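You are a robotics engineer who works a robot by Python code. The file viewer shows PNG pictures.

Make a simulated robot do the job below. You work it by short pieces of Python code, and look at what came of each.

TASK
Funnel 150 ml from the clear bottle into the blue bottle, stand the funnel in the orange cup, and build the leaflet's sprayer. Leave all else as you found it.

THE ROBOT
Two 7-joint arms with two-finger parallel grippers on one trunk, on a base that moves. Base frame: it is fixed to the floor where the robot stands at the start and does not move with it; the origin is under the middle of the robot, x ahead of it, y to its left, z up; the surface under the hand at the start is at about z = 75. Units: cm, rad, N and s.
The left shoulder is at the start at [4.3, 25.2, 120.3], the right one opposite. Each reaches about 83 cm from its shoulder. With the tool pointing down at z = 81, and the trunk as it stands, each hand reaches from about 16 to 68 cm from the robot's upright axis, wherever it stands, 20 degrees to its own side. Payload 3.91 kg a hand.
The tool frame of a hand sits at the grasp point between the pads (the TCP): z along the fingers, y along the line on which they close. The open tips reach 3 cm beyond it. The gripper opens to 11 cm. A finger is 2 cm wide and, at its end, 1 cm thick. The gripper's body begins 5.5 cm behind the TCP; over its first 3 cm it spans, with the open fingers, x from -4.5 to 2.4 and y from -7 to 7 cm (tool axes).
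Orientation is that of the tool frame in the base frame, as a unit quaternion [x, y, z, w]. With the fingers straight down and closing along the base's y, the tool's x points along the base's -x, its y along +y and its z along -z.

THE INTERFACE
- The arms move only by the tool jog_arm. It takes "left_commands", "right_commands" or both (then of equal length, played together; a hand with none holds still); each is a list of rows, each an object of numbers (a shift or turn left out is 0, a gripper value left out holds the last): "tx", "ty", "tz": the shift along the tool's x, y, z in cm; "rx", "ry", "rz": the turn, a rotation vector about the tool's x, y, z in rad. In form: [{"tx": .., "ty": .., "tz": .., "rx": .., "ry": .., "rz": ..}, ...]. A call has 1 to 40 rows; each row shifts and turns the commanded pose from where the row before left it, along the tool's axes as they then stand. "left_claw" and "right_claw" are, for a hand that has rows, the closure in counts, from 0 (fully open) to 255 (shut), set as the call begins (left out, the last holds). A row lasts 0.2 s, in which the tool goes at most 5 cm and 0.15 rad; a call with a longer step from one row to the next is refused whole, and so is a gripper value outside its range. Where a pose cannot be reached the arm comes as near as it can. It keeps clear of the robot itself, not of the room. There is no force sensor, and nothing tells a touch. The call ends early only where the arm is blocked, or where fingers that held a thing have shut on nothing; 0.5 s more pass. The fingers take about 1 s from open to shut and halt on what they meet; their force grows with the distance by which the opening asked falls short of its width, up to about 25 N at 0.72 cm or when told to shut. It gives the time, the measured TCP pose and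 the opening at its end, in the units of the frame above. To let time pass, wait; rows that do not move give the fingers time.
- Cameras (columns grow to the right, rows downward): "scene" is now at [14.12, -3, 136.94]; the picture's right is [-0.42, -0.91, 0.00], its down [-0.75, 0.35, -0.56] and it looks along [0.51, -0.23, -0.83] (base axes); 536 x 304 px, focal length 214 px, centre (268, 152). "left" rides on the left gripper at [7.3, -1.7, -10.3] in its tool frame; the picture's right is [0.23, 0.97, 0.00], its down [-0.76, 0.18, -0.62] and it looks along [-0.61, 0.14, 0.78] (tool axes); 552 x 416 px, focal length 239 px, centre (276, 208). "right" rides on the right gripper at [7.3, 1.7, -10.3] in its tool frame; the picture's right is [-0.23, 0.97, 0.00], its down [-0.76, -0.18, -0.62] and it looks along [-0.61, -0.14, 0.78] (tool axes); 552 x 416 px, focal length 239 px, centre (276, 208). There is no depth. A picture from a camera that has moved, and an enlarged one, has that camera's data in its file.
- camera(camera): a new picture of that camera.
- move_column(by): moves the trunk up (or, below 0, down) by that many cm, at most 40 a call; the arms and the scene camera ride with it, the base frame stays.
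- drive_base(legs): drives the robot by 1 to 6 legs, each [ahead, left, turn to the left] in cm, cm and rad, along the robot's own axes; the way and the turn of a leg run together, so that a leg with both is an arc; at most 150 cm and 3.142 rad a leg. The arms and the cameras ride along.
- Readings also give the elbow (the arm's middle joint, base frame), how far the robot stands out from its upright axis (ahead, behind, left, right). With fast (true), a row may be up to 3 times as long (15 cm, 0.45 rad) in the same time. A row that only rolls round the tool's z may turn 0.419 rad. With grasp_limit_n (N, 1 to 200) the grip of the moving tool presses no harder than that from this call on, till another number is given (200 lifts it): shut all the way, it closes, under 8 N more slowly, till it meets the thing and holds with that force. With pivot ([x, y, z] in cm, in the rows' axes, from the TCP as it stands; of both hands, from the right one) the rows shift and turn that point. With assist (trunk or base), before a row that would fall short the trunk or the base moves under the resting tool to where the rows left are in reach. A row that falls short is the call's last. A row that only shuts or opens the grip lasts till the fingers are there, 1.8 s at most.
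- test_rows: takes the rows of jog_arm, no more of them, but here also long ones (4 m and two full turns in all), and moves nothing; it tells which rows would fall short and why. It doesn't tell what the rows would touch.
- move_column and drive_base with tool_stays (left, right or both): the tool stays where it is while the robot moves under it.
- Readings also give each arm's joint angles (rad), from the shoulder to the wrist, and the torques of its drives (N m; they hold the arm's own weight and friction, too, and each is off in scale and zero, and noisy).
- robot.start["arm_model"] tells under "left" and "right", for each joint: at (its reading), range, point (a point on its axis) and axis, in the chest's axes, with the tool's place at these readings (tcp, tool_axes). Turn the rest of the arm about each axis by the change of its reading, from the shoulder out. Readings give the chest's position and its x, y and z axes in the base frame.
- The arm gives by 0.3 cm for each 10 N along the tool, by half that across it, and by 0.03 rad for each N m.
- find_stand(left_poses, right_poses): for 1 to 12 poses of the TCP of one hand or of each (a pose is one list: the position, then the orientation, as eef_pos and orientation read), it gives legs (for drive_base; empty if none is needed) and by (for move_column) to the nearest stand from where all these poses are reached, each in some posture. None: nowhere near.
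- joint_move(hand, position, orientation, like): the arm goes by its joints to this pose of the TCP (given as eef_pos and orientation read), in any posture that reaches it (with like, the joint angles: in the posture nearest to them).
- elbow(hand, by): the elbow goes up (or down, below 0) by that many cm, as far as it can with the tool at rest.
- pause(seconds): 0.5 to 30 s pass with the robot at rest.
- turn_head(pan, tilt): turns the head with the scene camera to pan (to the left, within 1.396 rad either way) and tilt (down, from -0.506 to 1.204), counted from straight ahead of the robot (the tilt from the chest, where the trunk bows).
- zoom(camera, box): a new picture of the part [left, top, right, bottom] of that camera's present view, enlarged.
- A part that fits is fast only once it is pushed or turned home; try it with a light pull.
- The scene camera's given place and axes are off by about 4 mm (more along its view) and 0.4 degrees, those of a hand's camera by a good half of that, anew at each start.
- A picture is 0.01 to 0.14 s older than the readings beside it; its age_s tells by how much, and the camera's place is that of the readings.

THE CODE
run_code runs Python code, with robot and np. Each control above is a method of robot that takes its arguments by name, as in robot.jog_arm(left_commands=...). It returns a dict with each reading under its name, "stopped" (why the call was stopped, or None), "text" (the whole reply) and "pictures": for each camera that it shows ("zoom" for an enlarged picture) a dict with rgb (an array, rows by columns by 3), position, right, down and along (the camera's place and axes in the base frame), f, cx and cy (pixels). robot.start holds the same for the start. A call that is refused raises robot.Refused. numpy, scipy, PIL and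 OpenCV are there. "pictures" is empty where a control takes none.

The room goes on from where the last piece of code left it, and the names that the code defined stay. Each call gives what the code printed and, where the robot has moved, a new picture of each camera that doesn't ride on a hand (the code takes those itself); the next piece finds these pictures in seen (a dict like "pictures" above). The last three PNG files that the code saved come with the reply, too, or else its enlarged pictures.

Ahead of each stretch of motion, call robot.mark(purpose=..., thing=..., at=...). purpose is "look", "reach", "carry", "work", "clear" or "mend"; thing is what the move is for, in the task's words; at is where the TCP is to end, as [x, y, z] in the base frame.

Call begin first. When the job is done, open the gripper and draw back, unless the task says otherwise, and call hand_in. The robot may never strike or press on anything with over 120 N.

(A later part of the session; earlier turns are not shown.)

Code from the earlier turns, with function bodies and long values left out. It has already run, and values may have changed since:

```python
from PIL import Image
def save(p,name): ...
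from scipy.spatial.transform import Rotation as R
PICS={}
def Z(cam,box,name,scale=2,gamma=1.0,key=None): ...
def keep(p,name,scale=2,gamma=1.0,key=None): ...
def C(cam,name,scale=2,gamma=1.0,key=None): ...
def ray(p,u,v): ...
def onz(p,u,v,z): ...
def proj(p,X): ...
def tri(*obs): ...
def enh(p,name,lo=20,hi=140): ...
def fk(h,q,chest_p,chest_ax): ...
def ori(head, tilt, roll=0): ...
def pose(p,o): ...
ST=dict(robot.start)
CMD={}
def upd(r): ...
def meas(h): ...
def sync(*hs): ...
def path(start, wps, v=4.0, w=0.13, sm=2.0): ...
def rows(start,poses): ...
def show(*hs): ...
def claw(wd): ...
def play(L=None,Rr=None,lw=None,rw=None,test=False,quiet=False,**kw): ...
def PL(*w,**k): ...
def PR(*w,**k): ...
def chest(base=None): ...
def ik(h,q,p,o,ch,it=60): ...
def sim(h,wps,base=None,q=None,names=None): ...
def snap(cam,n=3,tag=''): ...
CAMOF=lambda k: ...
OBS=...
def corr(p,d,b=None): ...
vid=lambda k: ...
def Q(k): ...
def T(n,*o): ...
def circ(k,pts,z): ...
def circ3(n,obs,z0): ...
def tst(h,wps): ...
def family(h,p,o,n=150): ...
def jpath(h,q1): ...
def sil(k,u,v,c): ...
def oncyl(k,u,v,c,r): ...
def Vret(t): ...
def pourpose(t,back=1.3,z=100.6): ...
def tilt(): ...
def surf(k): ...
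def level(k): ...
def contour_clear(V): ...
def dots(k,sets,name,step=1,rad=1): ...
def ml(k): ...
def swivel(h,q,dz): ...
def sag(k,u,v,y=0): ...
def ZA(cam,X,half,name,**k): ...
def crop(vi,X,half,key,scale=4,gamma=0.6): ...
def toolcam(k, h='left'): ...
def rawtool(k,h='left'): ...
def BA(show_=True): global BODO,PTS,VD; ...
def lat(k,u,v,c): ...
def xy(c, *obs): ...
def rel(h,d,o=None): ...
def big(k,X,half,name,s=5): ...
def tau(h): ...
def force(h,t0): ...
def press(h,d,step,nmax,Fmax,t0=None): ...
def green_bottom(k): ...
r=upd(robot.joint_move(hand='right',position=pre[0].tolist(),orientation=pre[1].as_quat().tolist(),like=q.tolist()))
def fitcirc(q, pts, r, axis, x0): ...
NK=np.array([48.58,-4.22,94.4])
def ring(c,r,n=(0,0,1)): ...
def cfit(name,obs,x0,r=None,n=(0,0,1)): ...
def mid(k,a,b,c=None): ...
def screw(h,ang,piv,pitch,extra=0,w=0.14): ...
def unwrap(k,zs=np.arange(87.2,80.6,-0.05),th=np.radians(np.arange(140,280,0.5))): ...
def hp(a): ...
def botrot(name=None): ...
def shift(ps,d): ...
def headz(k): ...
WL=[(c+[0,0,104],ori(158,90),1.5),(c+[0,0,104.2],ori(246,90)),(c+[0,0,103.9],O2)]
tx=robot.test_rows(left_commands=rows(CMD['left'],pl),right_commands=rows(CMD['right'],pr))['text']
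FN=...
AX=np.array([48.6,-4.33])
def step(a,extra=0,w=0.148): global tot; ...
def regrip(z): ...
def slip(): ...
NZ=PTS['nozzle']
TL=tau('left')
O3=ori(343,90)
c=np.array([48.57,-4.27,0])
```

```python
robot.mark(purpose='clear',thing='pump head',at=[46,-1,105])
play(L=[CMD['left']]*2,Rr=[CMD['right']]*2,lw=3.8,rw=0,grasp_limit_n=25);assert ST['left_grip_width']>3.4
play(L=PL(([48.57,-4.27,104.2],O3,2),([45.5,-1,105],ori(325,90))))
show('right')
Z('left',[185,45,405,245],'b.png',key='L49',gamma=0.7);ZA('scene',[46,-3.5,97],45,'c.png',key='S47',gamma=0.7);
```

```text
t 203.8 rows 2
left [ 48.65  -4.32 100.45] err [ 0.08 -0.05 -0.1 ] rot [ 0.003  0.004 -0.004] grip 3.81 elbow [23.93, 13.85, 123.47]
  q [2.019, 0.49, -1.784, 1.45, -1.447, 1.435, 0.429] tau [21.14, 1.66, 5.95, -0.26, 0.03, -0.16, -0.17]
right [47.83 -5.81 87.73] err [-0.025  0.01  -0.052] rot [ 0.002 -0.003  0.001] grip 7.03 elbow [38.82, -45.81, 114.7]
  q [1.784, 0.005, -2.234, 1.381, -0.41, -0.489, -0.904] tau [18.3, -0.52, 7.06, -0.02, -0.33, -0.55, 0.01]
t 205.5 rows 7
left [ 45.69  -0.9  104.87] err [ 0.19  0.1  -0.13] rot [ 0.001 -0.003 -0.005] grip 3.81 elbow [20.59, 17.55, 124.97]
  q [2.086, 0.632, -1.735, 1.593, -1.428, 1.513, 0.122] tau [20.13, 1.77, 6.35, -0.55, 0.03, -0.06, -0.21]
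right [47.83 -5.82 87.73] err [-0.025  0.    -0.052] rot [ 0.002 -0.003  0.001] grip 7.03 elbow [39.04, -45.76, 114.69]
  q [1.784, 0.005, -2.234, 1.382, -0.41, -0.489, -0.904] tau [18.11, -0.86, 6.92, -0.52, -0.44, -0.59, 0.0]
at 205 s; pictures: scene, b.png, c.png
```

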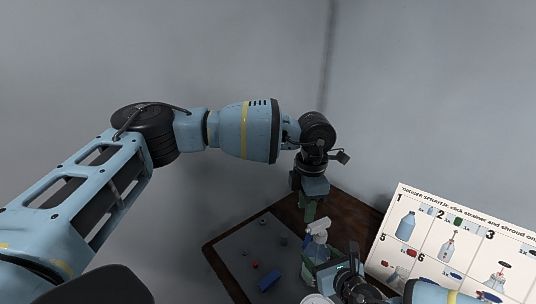

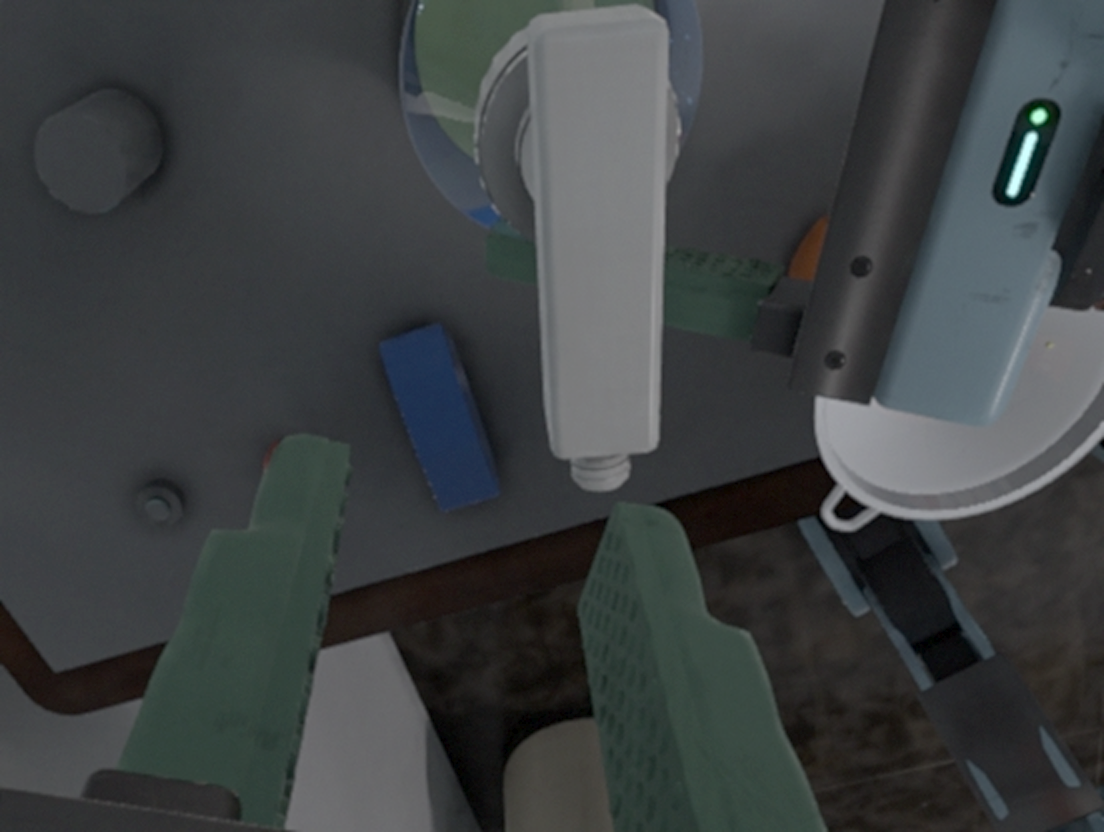

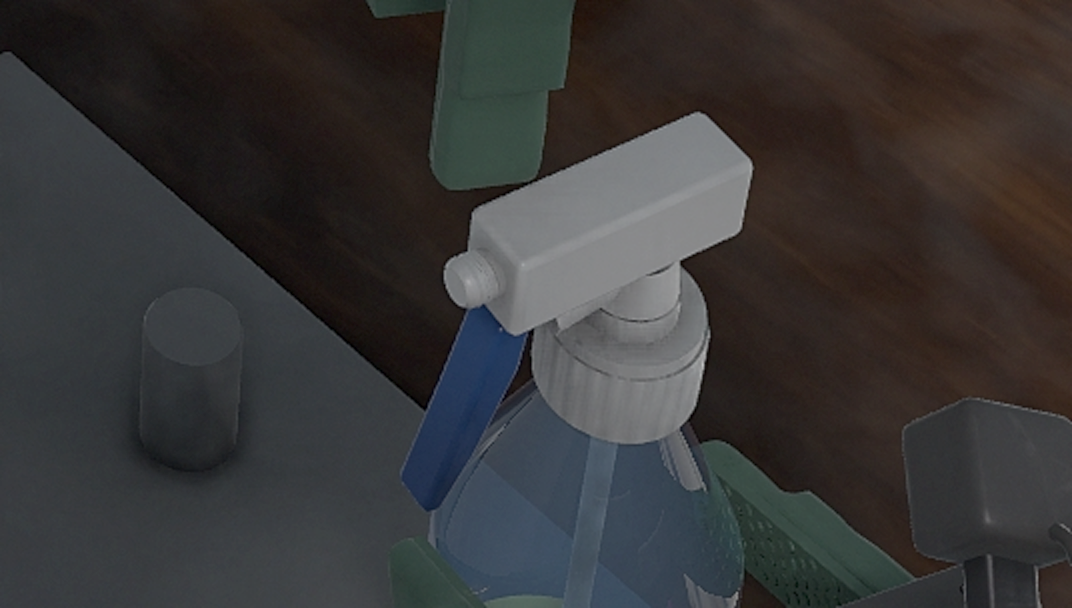

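```python
cr=[T('fl',('L49',556,455),('S47',474,209)),T('fr',('L49',657,447),('S47',522,264)),T('br',('L49',666,24),('S47',752,162)),T('bl',('L49',540,30),('S47',699,112))]
for a,b in [((668,30),(659,440)),((540,35),(556,450))]:
    A_,B_=onz(Q('L49'),*a,99.0),onz(Q('L49'),*b,99.0);print(A_,B_,np.degrees(np.arctan2(*(A_-B_)[1::-1])))
SP=T('spigot end',('L49',600,473),('S47',459,282))
ON=ori(20,90)
robot.mark(purpose='reach',thing='nozzle',at=[NZ[0],NZ[1],79.6])
play(L=PL(([40.5,7,102],ori(350,90)),([NZ[0]-.15,NZ[1],90],ON),([NZ[0]-.15,NZ[1],83.8],ON,2)),lw=3.4)
Z('left',[205,105,345,210],'b.png',key='L50',gamma=0.6);
```

```text
fl [45.195 -2.189 99.526] [0.08, 0.08]
fr [44.707 -3.78  99.566] [0.06, 0.06]
br [50.421 -5.521 99.566] [0.1, 0.1]
bl [50.947 -3.946 99.477] [0.05, 0.05]
[50.222 -5.509 99.   ] [44.505 -3.797 99.   ] -16.673152856735886
[50.82  -3.888 99.   ] [45.    -2.094 99.   ] -17.12589422304937
spigot end [44.13  -2.714 98.627] [0.07, 0.07]
t 208.4 rows 13
left [37.95 10.4  83.78] err [ 0.05  -0.117 -0.02 ] rot [ 0.005 -0.003 -0.005] grip 3.39 elbow [13.37, 23.28, 116.59]
  q [1.77, 0.913, -1.929, 1.672, -1.716, 1.124, 0.944] tau [16.75, 3.7, 5.28, 0.96, -0.12, -0.15, -0.14]
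at 208 s; pictures: scene, b.png
```

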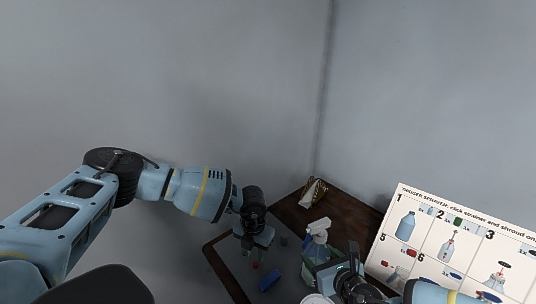

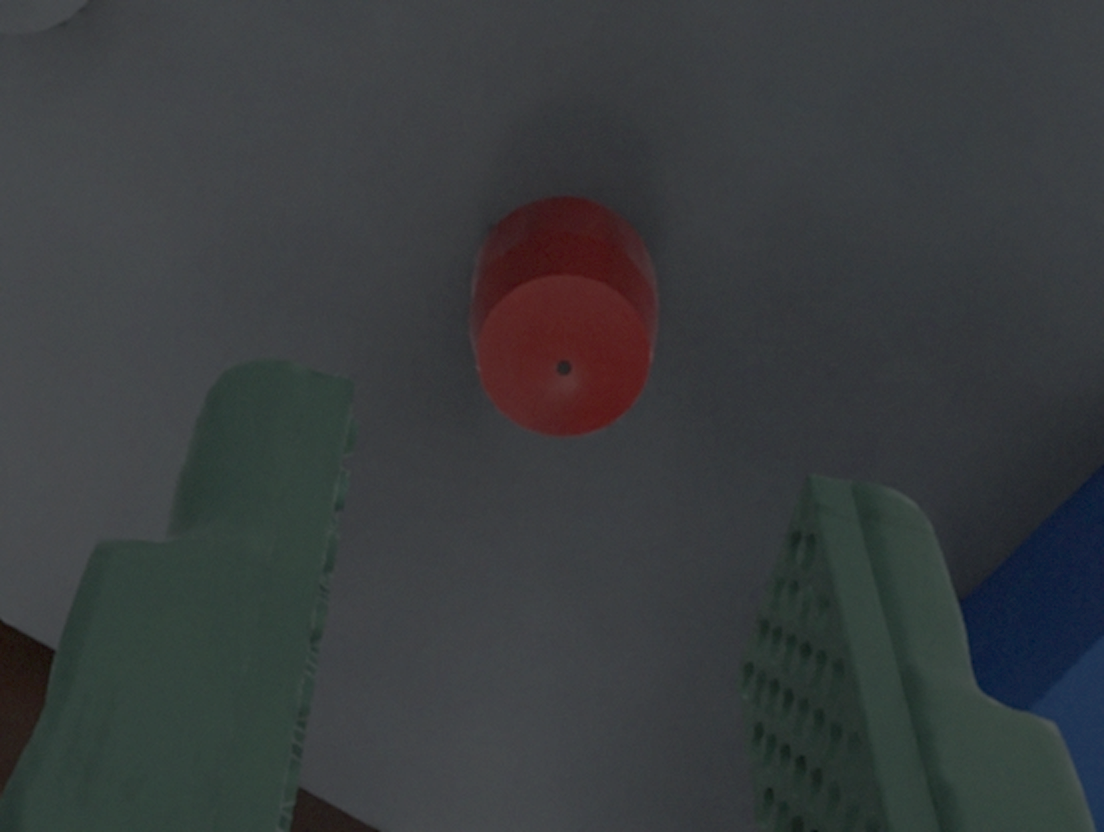

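```python
OBS['nozzle']+=[('L50',564,368)];BA();NZ=PTS['nozzle'];print(NZ,PTS['mat nl'],VD[vid('L50')])
tc=toolcam('L50');p,o=meas('left');d=onz(tc,564.5,368.5,p[2]-NZ[2]);print(d)
print([sil('L50',u,v,NZ[:2]) for u,v in [(470,305),(658,305),(476,355),(652,355)]],circ('L50',[(490,230),(525,203),(565,196),(605,205),(640,238)],75.87))
g=np.r_[(p+o.apply(d))[:2],79.32]-[0.08,-0.08,-0.08]
play(L=PL((g+[0,0,2.2],ON,2),(g,ON,1.3),sm=1.5))
Z('left',[215,135,335,230],'b.png',key='L51',gamma=0.55);ZA('scene',NZ,45,None,key='S48',gamma=0.5);big('S48',NZ,130,'c.png',3);
```

```text
scene [ 0.314 -0.121  0.229] [-6.661 -0.973  1.505]
left [-0.111 -0.253  0.047] [0.618 4.032 4.619]
right [-0.311  0.238  0.05 ] [ 2.736 -1.303 -2.181]
rms 0.48806581905084656 2.14760305178742
[37.997 10.55  77.893] [32.139 26.954 75.814] [ 0.129 -0.036 -0.009  0.     0.001  0.   ]
[-0.011 -0.237  5.887]
[(np.float64(76.68), -0.92), (np.float64(76.76), 0.91), (np.float64(77.77), -0.82), (np.float64(77.83), 0.81)] (array([37.957, 10.542,  0.91 ]), 0.006)
t 209.7 rows 5
left [37.98 10.73 79.31] err [ 0.181  0.004 -0.09 ] rot [ 0.005 -0.003 -0.005] grip 3.39 elbow [14.69, 22.64, 114.46]
  q [1.703, 0.864, -1.965, 1.58, -1.735, 1.031, 0.925] tau [17.26, 4.12, 5.39, 0.85, 0.01, -0.19, -0.19]
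at 210 s; pictures: scene, b.png, c.png
```

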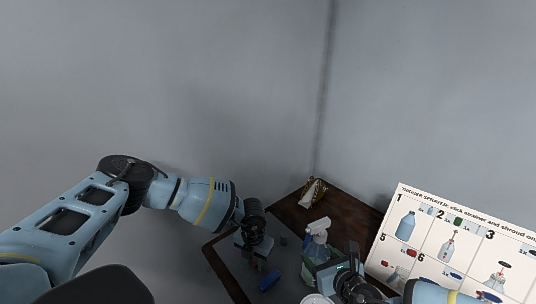

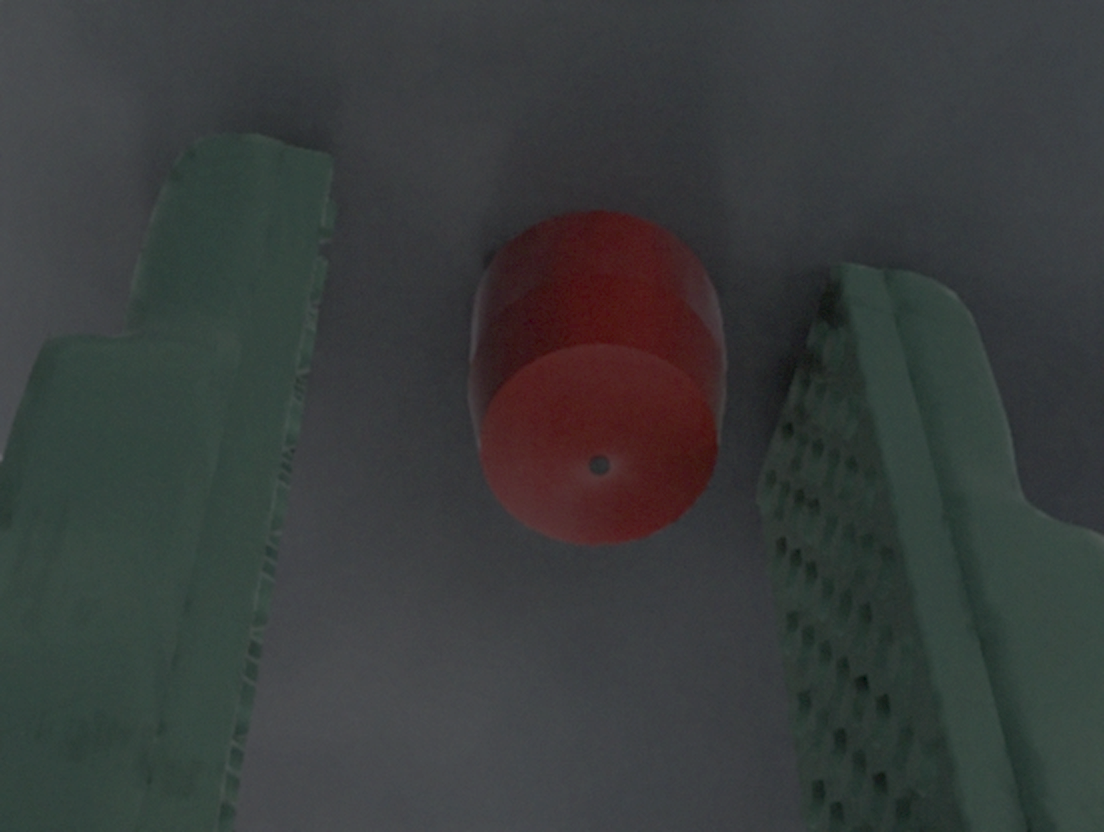

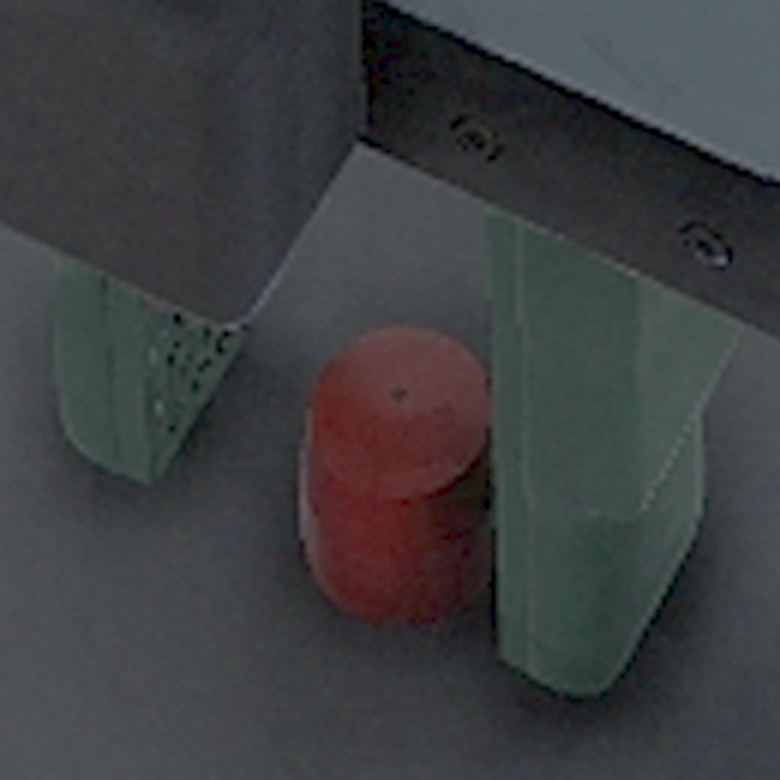

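```python
tc=toolcam('L51');p,o=meas('left');d=onz(tc,599.5,465.5,p[2]-NZ[2]);print(d)
play(L=[rel('left',ON.apply([d[0],d[1],0]))]*2,quiet=True)
play(L=[CMD['left']],lw=0,grasp_limit_n=25);assert 1.5<ST['left_grip_width']<1.9
robot.mark(purpose='carry',thing='nozzle to the pump head',at=[40.9,-1.75,98.5])
play(L=PL((CMD['left'][0]+[0,0,3],ON,2),([35,9,91],ori(20,80))))
Z('left',[215,135,335,230],'b.png',key='L52',gamma=0.55)
HN=-16.9;dN=ori(HN,0).apply([0,0,1]);SP=np.array([44.13,-2.75,98.5])
for q0 in ([1.7,1.05,-2.15,2.2,-1.06,-0.95,2.7],[1.3,1.14,-1.6,2.2,-1.09,-0.7,2.5]):
  for rl in (-180,-195):
    pre=(SP-dN*7.5,ori(HN,0,rl));q,e,el=ik('left',q0,*pre,chest());print(rl,q,e,el)
  jpath('left',q)
```

```text
[-0.053  0.105  1.417]
t 210.9 rows 1
left [38.06 10.49 79.4 ] err [ 0.274 -0.119  0.   ] rot [ 0.005 -0.003 -0.005] grip 1.65 elbow [14.69, 22.64, 114.46]
  q [1.702, 0.862, -1.965, 1.585, -1.738, 1.033, 0.932] tau [17.26, 3.24, 5.35, 0.94, 0.03, -0.1, -0.23]
t 212.5 rows 6
left [35.18  9.04 90.97] err [ 0.18  0.04 -0.03] rot [ 0.002 -0.002 -0.004] grip 1.65 elbow [9.2, 25.76, 119.63]
  q [1.904, 1.072, -1.925, 2.018, -1.895, 1.183, 1.164] tau [15.07, 2.13, 5.97, 1.08, -0.21, -0.29, -0.19]
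-180 [ 1.756  1.148 -2.269  2.265 -1.104 -0.959  2.272] 6.568204153714102e-05 [  5.748  26.573 116.27 ]
-195 [ 1.727  1.157 -2.233  2.265 -1.105 -0.945  2.525] 5.8652634888634037e-05 [  5.398  26.624 115.943]
   [35.  9. 91.] z [ 0.2  0.1 -1. ] elbow [  9.  26. 119.]
   [35.  4. 90.] z [ 0.2 -0.2 -1. ] elbow [  9.  26. 119.]
   [35. -1. 90.] z [ 0.3 -0.4 -0.9] elbow [  8.  26. 118.]
   [35. -5. 91.] z [ 0.4 -0.6 -0.7] elbow [  8.  26. 118.]
   [35. -7. 93.] z [ 0.5 -0.7 -0.5] elbow [  7.  26. 118.]
   [36. -7. 95.] z [ 0.6 -0.7 -0.4] elbow [  7.  26. 117.]
   [37. -7. 97.] z [ 0.7 -0.6 -0.2] elbow [  6.  26. 117.]
   [37. -4. 98.] z [ 0.9 -0.5 -0.1] elbow [  6.  27. 116.]
   [37. -1. 98.] z [ 1.  -0.3 -0. ] elbow [  5.  27. 116.]
-180 [ 1.266  1.23  -1.701  2.265 -1.104 -0.77   2.147] 1.5469115712318366e-05 [  1.317  26.621 111.862]
-195 [ 1.234  1.231 -1.665  2.265 -1.103 -0.76   2.401] 3.189871158713268e-08 [  1.092  26.586 111.619]
   [35.  9. 91.] z [ 0.2  0.1 -1. ] elbow [  9.  26. 119.]
   [35.  3. 89.] z [ 0.2 -0.2 -1. ] elbow [  8.  26. 118.]
   [34. -1. 90.] z [ 0.3 -0.4 -0.9] elbow [  8.  26. 117.]
   [34. -5. 91.] z [ 0.4 -0.6 -0.7] elbow [  7.  26. 116.]
   [35. -7. 93.] z [ 0.5 -0.7 -0.5] elbow [  6.  26. 115.]
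   [36. -8. 95.] z [ 0.6 -0.7 -0.3] elbow [  5.  26. 114.]
   [36. -7. 97.] z [ 0.7 -0.7 -0.2] elbow [  3.  26. 113.]
   [37. -4. 98.] z [ 0.9 -0.5 -0.1] elbow [  2.  27. 112.]
   [37. -1. 98.] z [ 1.  -0.3  0. ] elbow [  1.  27. 112.]
at 212 s; pictures: scene, b.png
```

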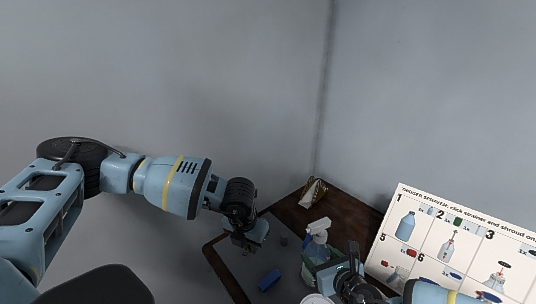

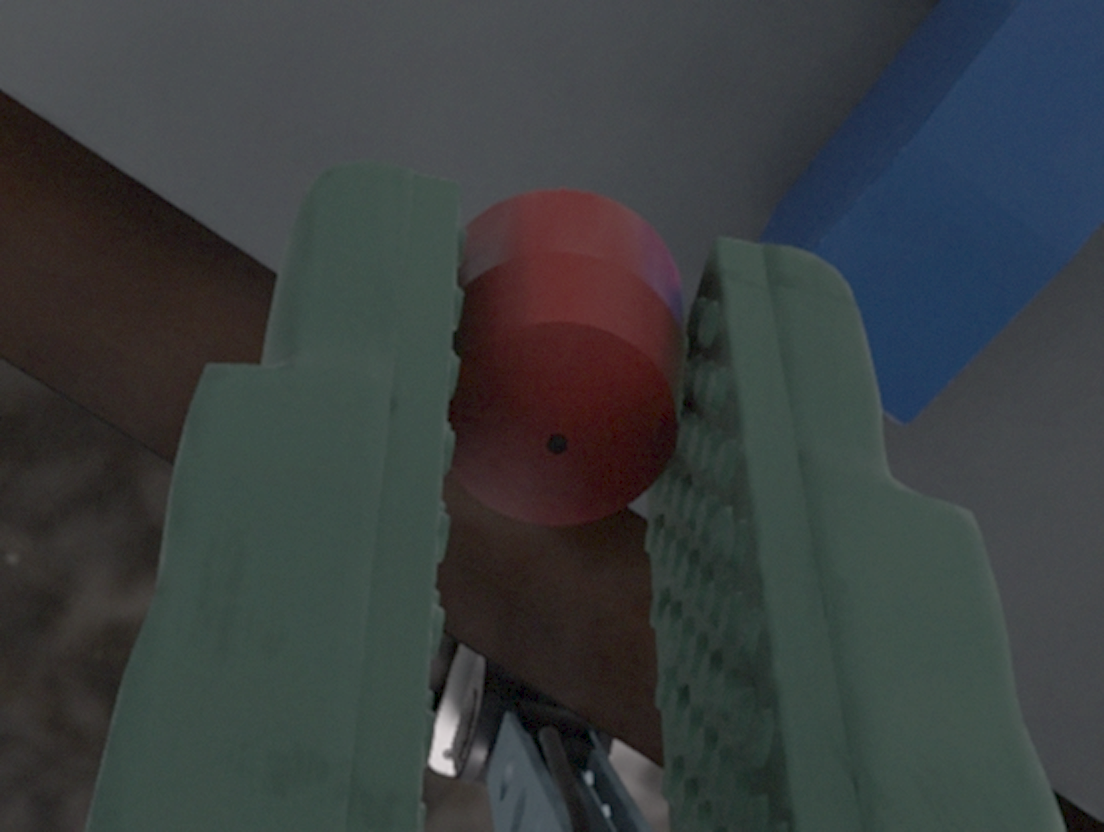

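```python
BOX=[([-2.5,-5.6,-13.5],[2.4,5.6,-5.5]),([-4.5,-2,-10],[0,2,-5.5]),([-4.3,-4.3,-24],[4.3,4.3,-12]),([2,-3.8,-15],[10.5,3.8,-8.5])]
def handpts(w):
    g=np.stack(np.meshgrid(*[np.linspace(0,1,4)]*3),-1).reshape(-1,3)
    return np.vstack([np.array(lo)+g*(np.array(hi)-lo) for lo,hi in BOX+[([-1,-w/2-1.5,-5.5],[1,w/2+1.5,3.5])]])
def clear(p,o,w=2):
    X=p+o.apply(handpts(w));pr,orr=meas('right');Y=orr.inv().apply(X-pr)
    d1=min(np.linalg.norm(Y-np.clip(Y,lo,hi),axis=1).min() for lo,hi in BOX+[([-1,-5.2,-5.5],[1,5.2,3])])
    cyl=lambda c,r,zt:np.hypot(np.maximum(np.linalg.norm(X[:,:2]-c,axis=1)-r,0),np.maximum(X[:,2]-zt,0)).min()
    return np.array([d1,cyl(FN[:2],5.9,86.5),cyl(AX,5.3,99.6)])
def jclear(q0,q1):
    out=[]
    for s in np.linspace(0,1,21):
        t,Rt,_,_=fk('left',np.array(q0)+(q1-q0)*s,*chest());out.append(clear(t,R.from_matrix(Rt)))
    return np.min(out,0)
for tg in (SP-dN*7.5,np.array([37,4,103.]),np.array([38,7,103.])):
    pre=(tg,ori(HN-8*(tg[2]>100),0,-200));q,e,el=ik('left',[1.8,1.05,-2.2,2.2,-1.06,-0.95,2.7],*pre,chest());print(tg,q,e,el,jclear(ST['left_joint angles'],q))
jpath('left',q)
print(np.min([clear(SP-dN*2.6,ori(HN,0,r_)) for r_ in range(0,360,15)],0))
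```

```text
[36.954 -0.57  98.5  ] [ 1.764  1.145 -2.278  2.265 -1.104 -0.963  2.623] 3.3235772489105875e-08 [  5.851  26.556 116.361] [0.741 1.205 1.943]
[ 37.   4. 103.] [ 1.92   1.382 -2.236  2.23  -1.403 -0.581  2.974] 1.1249245544838842e-06 [ -1.435  27.963 118.755] [4.943 5.84  2.843]
[ 38.   7. 103.] [ 1.74   1.426 -2.006  2.148 -1.571 -0.502  3.002] 0.15863793703226606 [ -2.871  27.959 117.996] [5.112 7.786 2.992]
   [35.  9. 91.] z [ 0.2  0.1 -1. ] elbow [  9.  26. 119.]
   [36.  7. 90.] z [ 0.3 -0.1 -1. ] elbow [  8.  26. 119.]
   [36.  5. 91.] z [ 0.3 -0.3 -0.9] elbow [  6.  27. 119.]
   [37.  3. 92.] z [ 0.4 -0.4 -0.8] elbow [  5.  27. 118.]
   [37.  2. 93.] z [ 0.6 -0.5 -0.7] elbow [  3.  27. 118.]
   [38.  2. 95.] z [ 0.7 -0.5 -0.5] elbow [  2.  28. 118.]
   [38.  3. 98.] z [ 0.8 -0.5 -0.3] elbow [  0.  28. 118.]
   [ 38.   5. 100.] z [ 0.8 -0.5 -0.2] elbow [ -1.  28. 118.]
   [ 38.   7. 103.] z [ 0.9 -0.4 -0. ] elbow [ -3.  28. 118.]
[2.73  4.262 0.   ]
at 212 s; pictures: none, as the robot has not moved
```

```python
RL=-200
pre=(np.array([37,4,103.]),ori(HN,0,RL));q,e,el=ik('left',[1.9,1.2,-2.25,2.2,-1.3,-0.75,2.8],*pre,chest());cl=jclear(ST['left_joint angles'],q);print(q,e,el,cl)
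assert e<1e-3 and cl.min()>2.5 and el[1]<28.2 and q[6]<2.97
r=upd(robot.joint_move(hand='left',position=pre[0].tolist(),orientation=pre[1].as_quat().tolist(),like=q.tolist()));print(r['stopped']);CMD['left']=pre;show('left')
ONZ=ori(HN,0,RL);WL=[(SP-dN*7.3,ONZ,3),(SP-dN*4.9,ONZ,1.2)]
tx=robot.test_rows(left_commands=rows(CMD['left'],[w[:2] for w in WL]+[(SP-dN*2.8,ori(HN,0,RL+a)) for a in (0,100,200,300)]))['text'];print(tx)
if tx.startswith('every'): play(L=PL(*WL))
Z('left',[205,95,345,210],'b.png',key='L53',gamma=0.6);ZA('scene',SP,45,None,key='S49',gamma=0.6);big('S49',SP-dN*1,150,'c.png',3);
```

```text
[ 1.93   1.347 -2.279  2.298 -1.123 -0.735  2.703] 6.202833496479639e-08 [ -0.326  27.889 118.773] [3.535 4.547 2.559]
Traceback (most recent call last):
  File "code101", line 4, in <module>
    r=upd(robot.joint_move(hand='left',position=pre[0].tolist(),orientation=pre[1].as_quat().tolist(),like=q.tolist()));print(r['stopped']);CMD['left']=pre;show('left')
          ~~~~~~~~~~~~~~~~^^^^^^^^^^^^^^^^^^^^^^^^^^^^^^^^^^^^^^^^^^^^^^^^^^^^^^^^^^^^^^^^^^^^^^^^^^^^^^^^^^^^^^^^^^^^
Refused: it found no way there; nothing moved
at 212 s; pictures: scene
```

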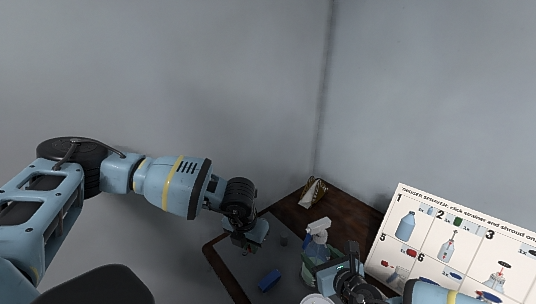

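```python
q0=np.array(ST['left_joint angles']);ps=[]
for s in np.linspace(0,1,13)[1:]:
    t,Rt,_,_=fk('left',q0+(q-q0)*s,*chest());ps.append((t,R.from_matrix(Rt)))
ONZ=ori(HN,0,RL);WL=[(SP-dN*7.3,ONZ,3),(SP-dN*4.9,ONZ,1.2)]
tst('left',ps+WL+[(SP-dN*2.8,ori(HN,0,RL+a)) for a in range(0,330,30)])
W1=[([36,7,99],ori(-10,55,-80)),([37,4,103],ori(-25,20,-160)),(SP-dN*7.3,ONZ)]
tst('left',W1+[(SP-dN*2.8,ori(HN,0,RL+a)) for a in range(0,330,30)])
```

```text
left every row is in reach
left every row is in reach
at 212 s; pictures: scene
```

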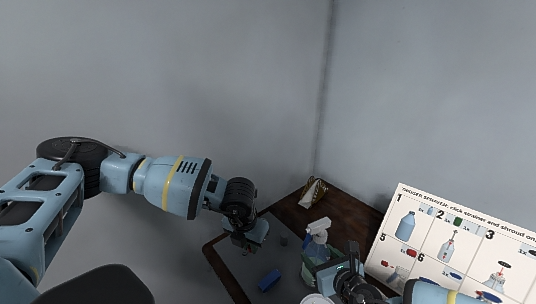

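```python
pl=PL(*ps[:11],*WL,w=0.14,sm=2)
cl=np.min([clear(*x) for x in pl[:-6]],0);print(len(pl),cl);assert cl[:2].min()>2.5
tx=robot.test_rows(left_commands=rows(CMD['left'],pl+[(SP-dN*2.8,ori(HN,0,RL+a)) for a in (0,100,200,300)]))['text'];print(tx);assert tx.startswith('every')
play(L=pl)
Z('left',[205,95,345,210],'b.png',key='L53',gamma=0.6);ZA('scene',SP,45,None,key='S49',gamma=0.6);big('S49',SP-dN*1,150,'c.png',3);
```

```text
26 [3.537 4.565 2.588]
every row is in reach
t 218.1 rows 26
left [39.51 -1.24 98.52] err [0.068 0.086 0.02 ] rot [ 0.007  0.001 -0.005] grip 1.65 elbow [4.89, 26.07, 112.91]
  q [1.485, 1.15, -1.895, 2.211, -1.044, -0.815, 2.52] tau [12.39, 6.02, 4.81, 3.73, -0.46, -0.59, -0.26]
at 218 s; pictures: scene, b.png, c.png
```

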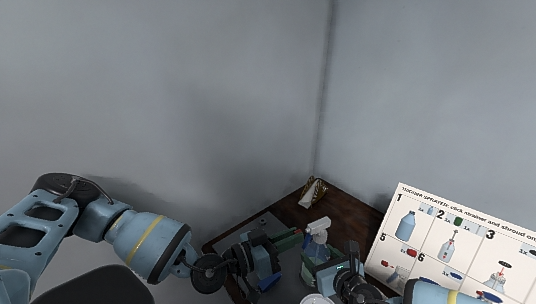

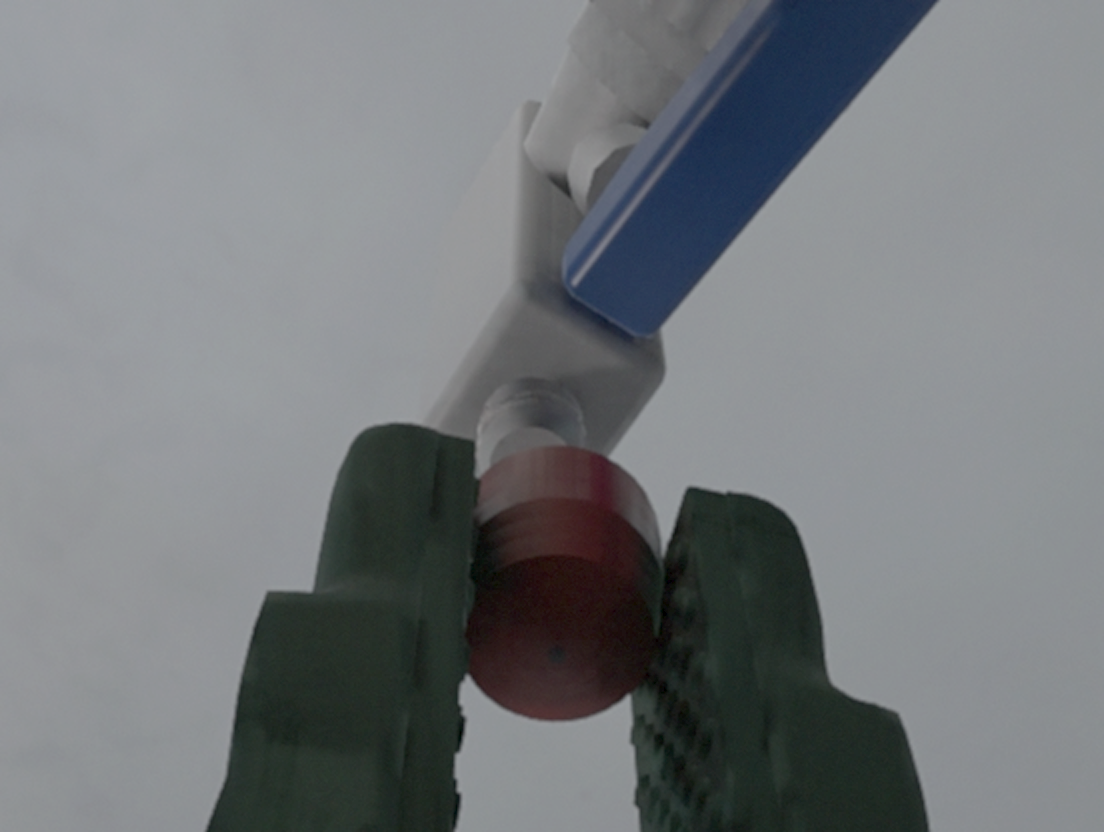

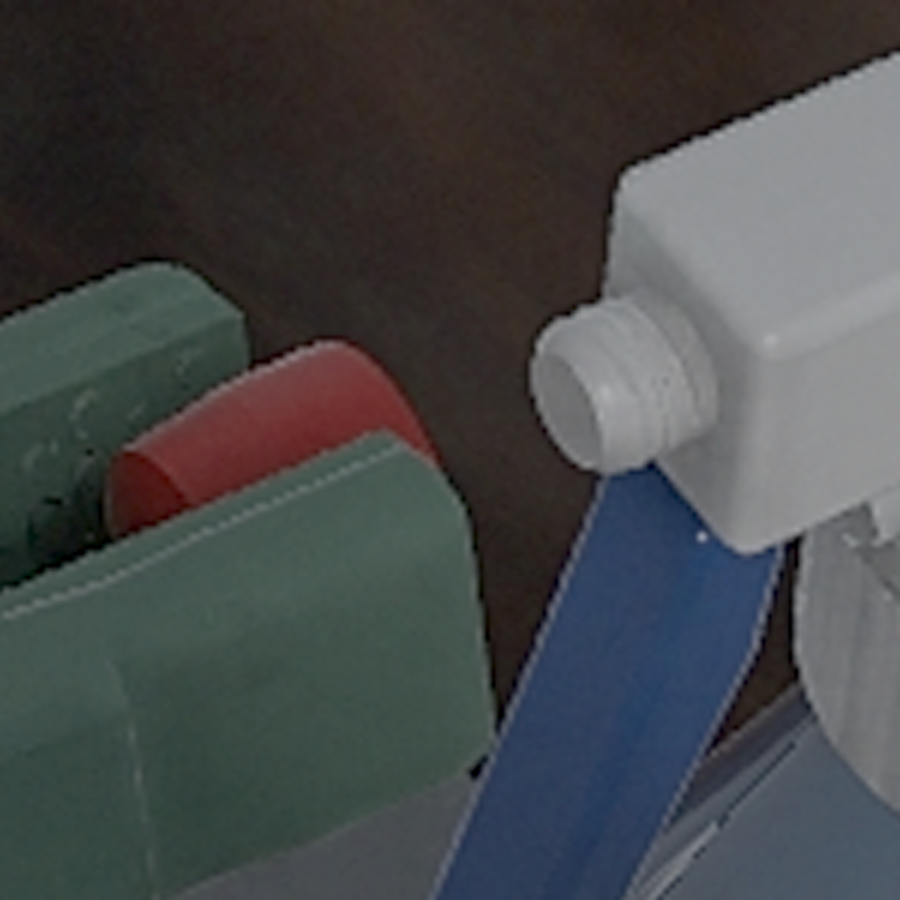

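```python
def tr(k,u,v,c=None):
    o,d=ray(Q(k),u+.5,v+.5);n=np.cross(d,dN);n/=np.linalg.norm(n);return n,float(n@(o-SP))
for k,pts in {'L53':[(476,435),(585,425),(557,654),(662,555)],'S49x':[(565,405),(580,305),(640,470),(290,348)]}.items():
    print(k,[(tr(k,*p_)[0].round(2),round(tr(k,*p_)[1],3)) for p_ in pts])
n1=tr('L53',545,500)[0];b1=(tr('L53',476,435)[1]+tr('L53',585,425)[1])/2-tr('L53',557,654)[1]
n2=tr('S49x',565,405)[0];c2=(tr('S49x',580,305)[1]+tr('S49x',640,470)[1])/2;sg=np.sign(tr('S49x',580,305)[1]-c2);b2=c2-(tr('S49x',290,348)[1]-sg*0.9)
dd=np.linalg.solve(np.array([n1,n2,dN]),[b1,b2,0]);print(dd)
e=cfit('spigot end',{'L53':[(493,455),(505,435),(530,427),(556,434)],'S49x':[(535,385),(548,352),(580,375),(600,440),(585,460),(550,430)]},[*SP,0.42],n=dN)
p,o=meas('left');tc=toolcam('L53');hz=onz(tc,557.5,654.5,1.45);print('hole in tool',hz,'spigot in tool',o.inv().apply(e[:3]-p),o.inv().apply(dd))
```

```text
L53 [(array([ 0.26,  0.85, -0.46]), -0.777), (array([ 0.24,  0.78, -0.58]), 0.301), (array([ 0.24,  0.8 , -0.55]), 0.001), (array([ 0.22,  0.73, -0.65]), 0.925)]
S49x [(array([-0.24, -0.8 , -0.56]), 0.036), (array([-0.24, -0.79, -0.56]), -0.51), (array([-0.24, -0.8 , -0.55]), 0.607), (array([-0.24, -0.78, -0.57]), -1.001)]
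[-0.068 -0.222  0.08 ]
spigot end [43.95  -2.889 98.593  0.411] px 2.9
hole in tool [ 0.071 -0.089  1.45 ] spigot in tool [ 0.007 -0.277  4.729] [ 0.003 -0.245  0.001]
at 218 s; pictures: none, as the robot has not moved
```

```python
RL=-218;ONZ=ori(HN,0,RL)
play(L=PL(rel('left',dd+dN*0.95,ONZ),v=0.5,sm=1))
Z('left',[205,95,345,210],'b.png',key='L54',gamma=0.6);ZA('scene',SP,45,None,key='S50',gamma=0.6);big('S50',SP-dN*1,150,'c.png',3);
```

```text
t 219.3 rows 4
left [40.32 -1.77 98.63] err [0.037 0.054 0.05 ] rot [ 0.004  0.001 -0.001] grip 1.65 elbow [5.0, 26.09, 112.11]
  q [1.433, 1.129, -1.819, 2.194, -1.018, -0.794, 2.803] tau [12.55, 6.07, 5.05, 3.44, -0.53, -0.56, -0.17]
at 219 s; pictures: scene, b.png, c.png
```

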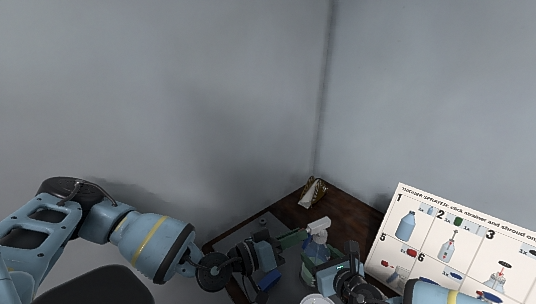

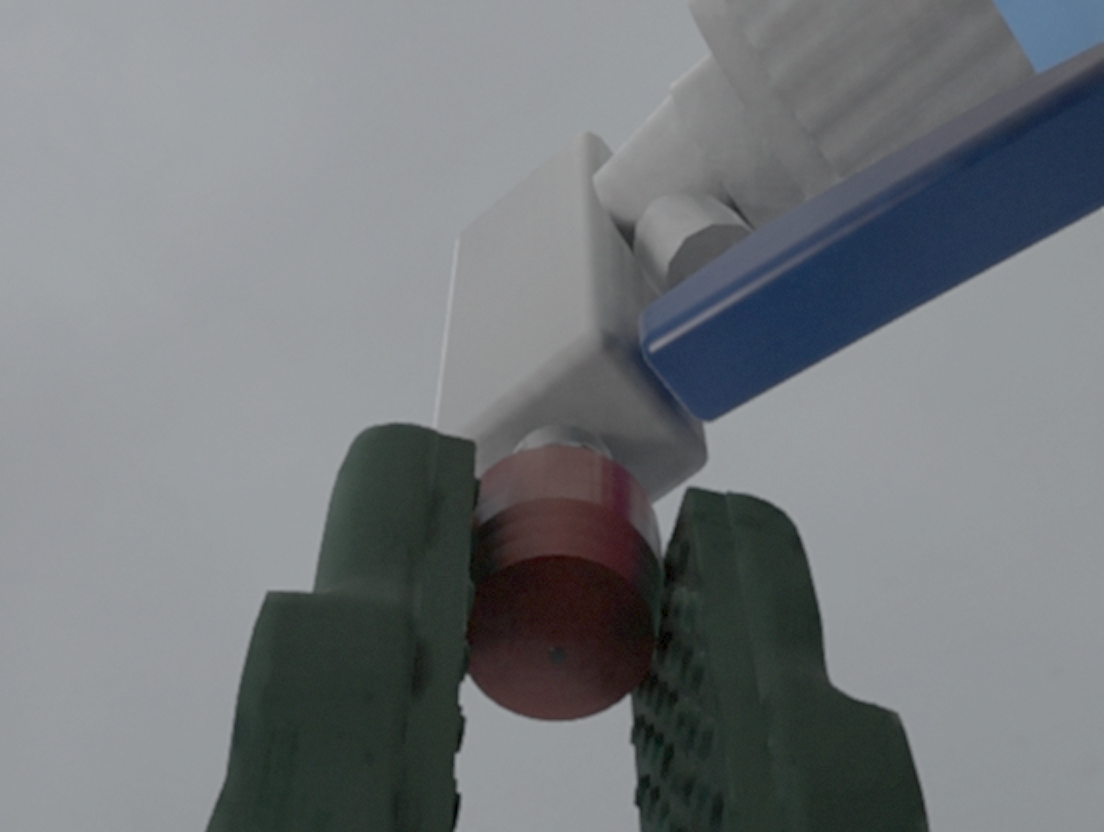

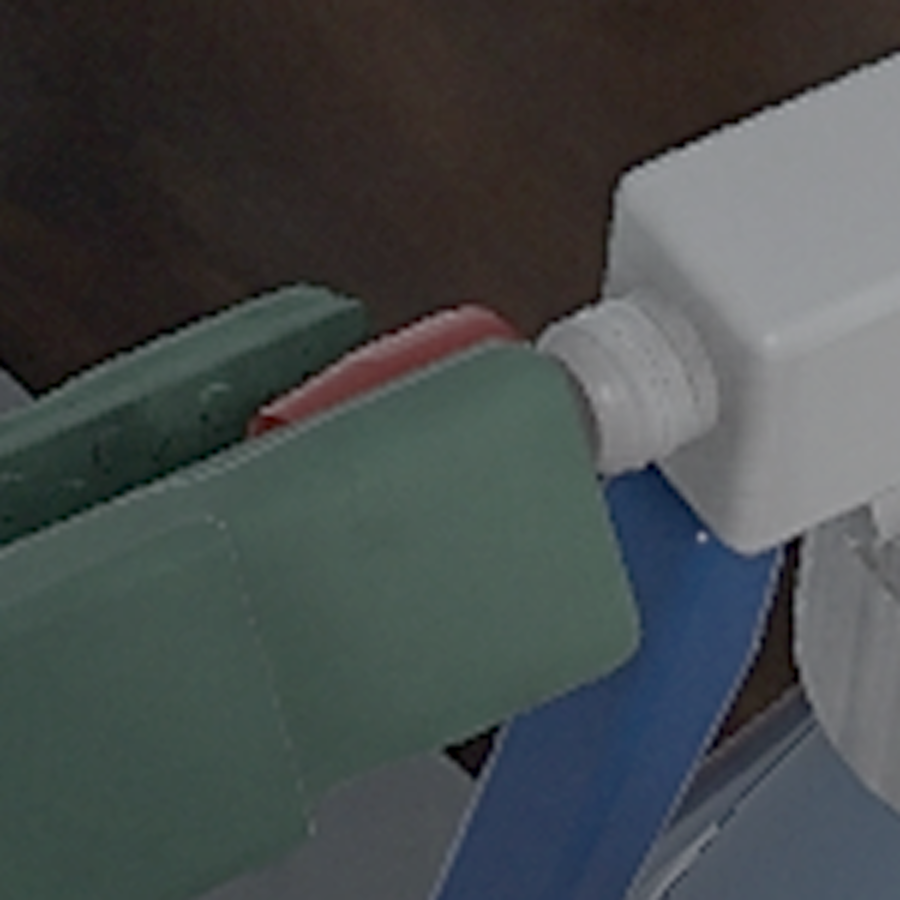

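```python
show()
```

```text
left [40.32 -1.77 98.63] err [0.037 0.054 0.05 ] rot [ 0.004  0.001 -0.001] grip 1.65 elbow [5.0, 26.09, 112.11]
  q [1.433, 1.129, -1.819, 2.194, -1.018, -0.794, 2.803] tau [12.55, 6.07, 5.05, 3.44, -0.53, -0.56, -0.17]
right [47.82 -5.83 87.73] err [-0.035 -0.01  -0.052] rot [-0.001 -0.004  0.002] grip 7.03 elbow [39.17, -45.88, 114.53]
  q [1.787, 0.007, -2.234, 1.386, -0.407, -0.49, -0.906] tau [18.86, -1.19, 7.15, -0.61, -0.35, -0.61, -0.01]
at 219 s; pictures: none, as the robot has not moved
```

```python
Z('left',[185,45,405,245],'a.png',key='L55');ZA('scene',np.array([44,-2.9,98.5]),22,'b.png',key='S55');big('S55',np.array([44,-2.9,98.5]),130,'c.png',4)
```

```text
at 219 s; pictures: a.png, b.png, c.png
```

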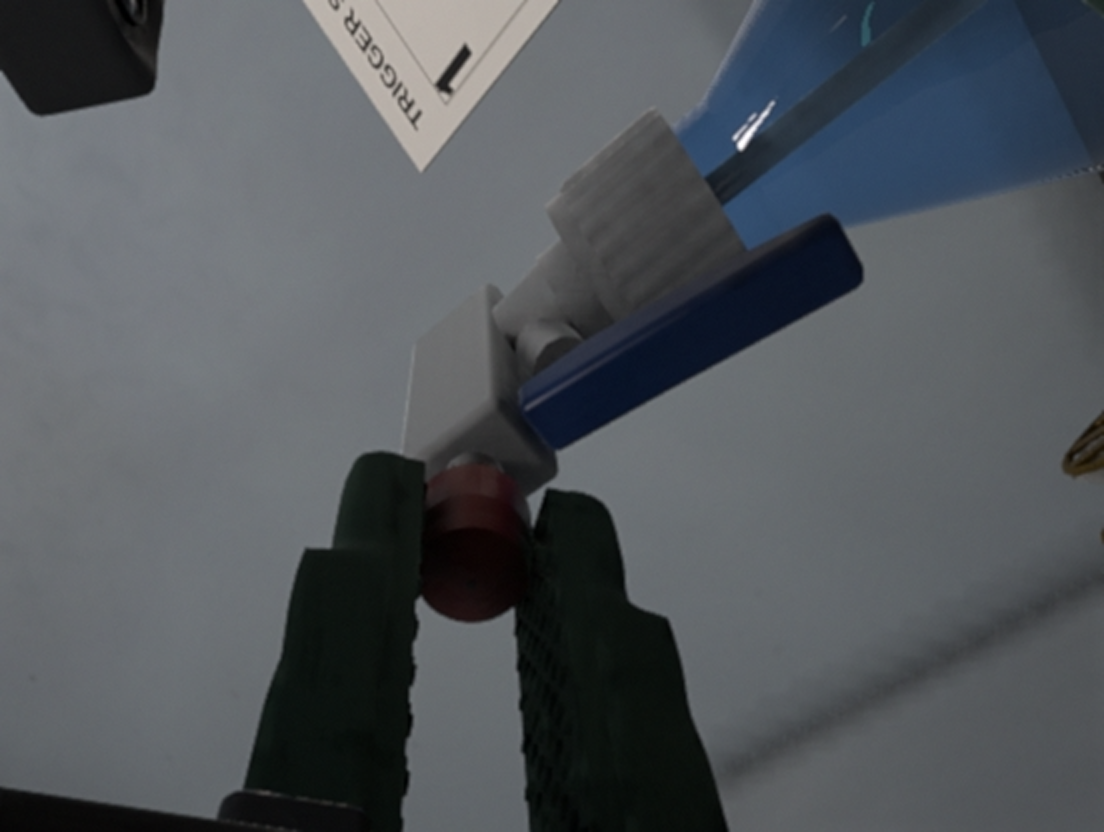

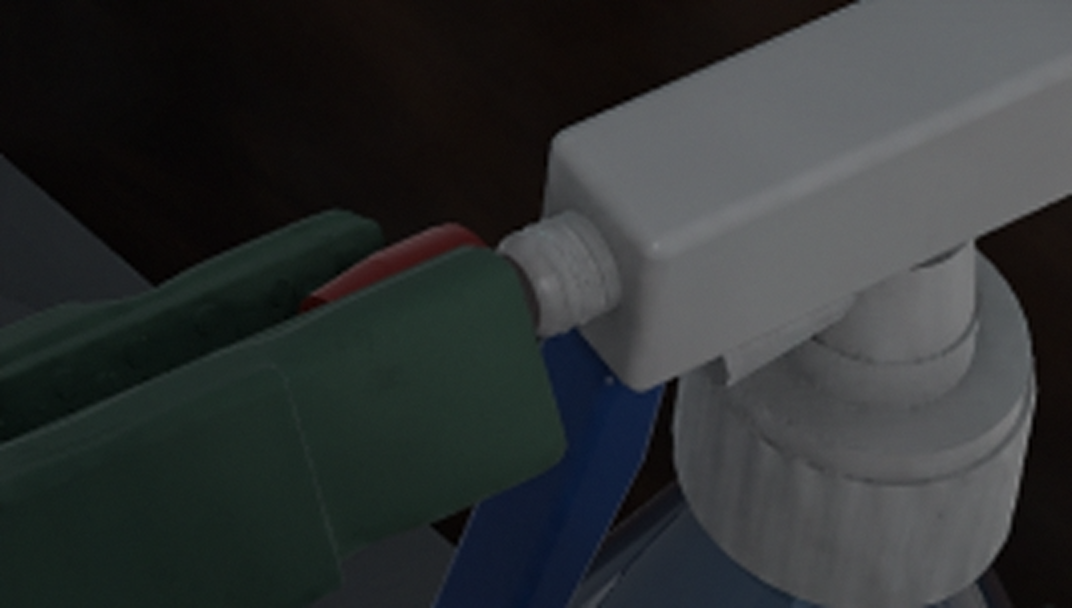

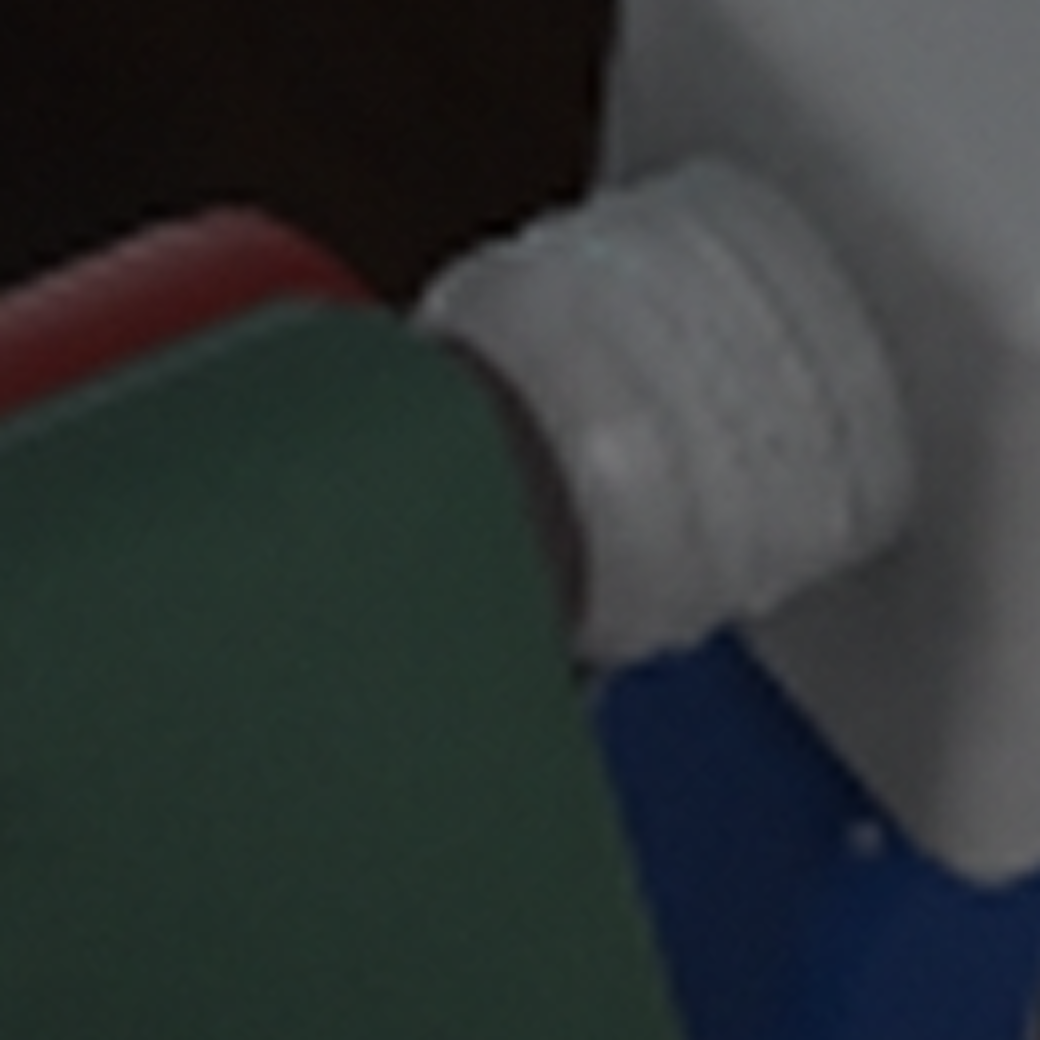

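```python
dN=ori(HN,0).apply([0,0,1]);print(dN)
robot.mark(purpose='work',thing='nozzle',at=list(CMD['left'][0]+dN*0.7))
play(L=[rel('left',dN*0.2)],quiet=True);t0=tau('left');print(meas('left')[0],t0)
press('left',dN,0.15,3,2.5,t0)
Z('left',[185,45,405,245],'a.png',key='L56');ZA('scene',np.array([44,-2.9,98.5]),22,'b.png',key='S56');show()
```

```text
[ 0.957 -0.291  0.   ]
[40.44 -1.96 98.41] [12.04  5.67  4.99  3.42 -0.52 -0.72 -0.22]
[40.72 -1.94 98.55] give -0.11 F [-1.6  0.7 -0.2] 1.65
[40.8  -1.83 98.36] give -0.01 F [-0.7  1.2 -0.2] 1.65
[40.92 -1.9  98.5 ] give 0.01 F [-0.8  0.7  0.3] 1.65
left [40.92 -1.9  98.5 ] err [ 0.015  0.113 -0.08 ] rot [ 0.008 -0.002 -0.005] grip 1.65 elbow [5.91, 25.67, 111.99]
  q [1.459, 1.108, -1.845, 2.175, -1.012, -0.801, 2.812] tau [12.2, 5.19, 4.93, 3.47, -0.48, -0.65, -0.2]
right [47.83 -5.83 87.73] err [-0.025 -0.01  -0.052] rot [ 0.004 -0.004  0.004] grip 7.03 elbow [39.17, -45.88, 114.53]
  q [1.784, 0.005, -2.234, 1.382, -0.408, -0.489, -0.904] tau [18.92, -1.32, 6.68, -0.9, -0.24, -0.55, 0.01]
at 221 s; pictures: scene, a.png, b.png
```

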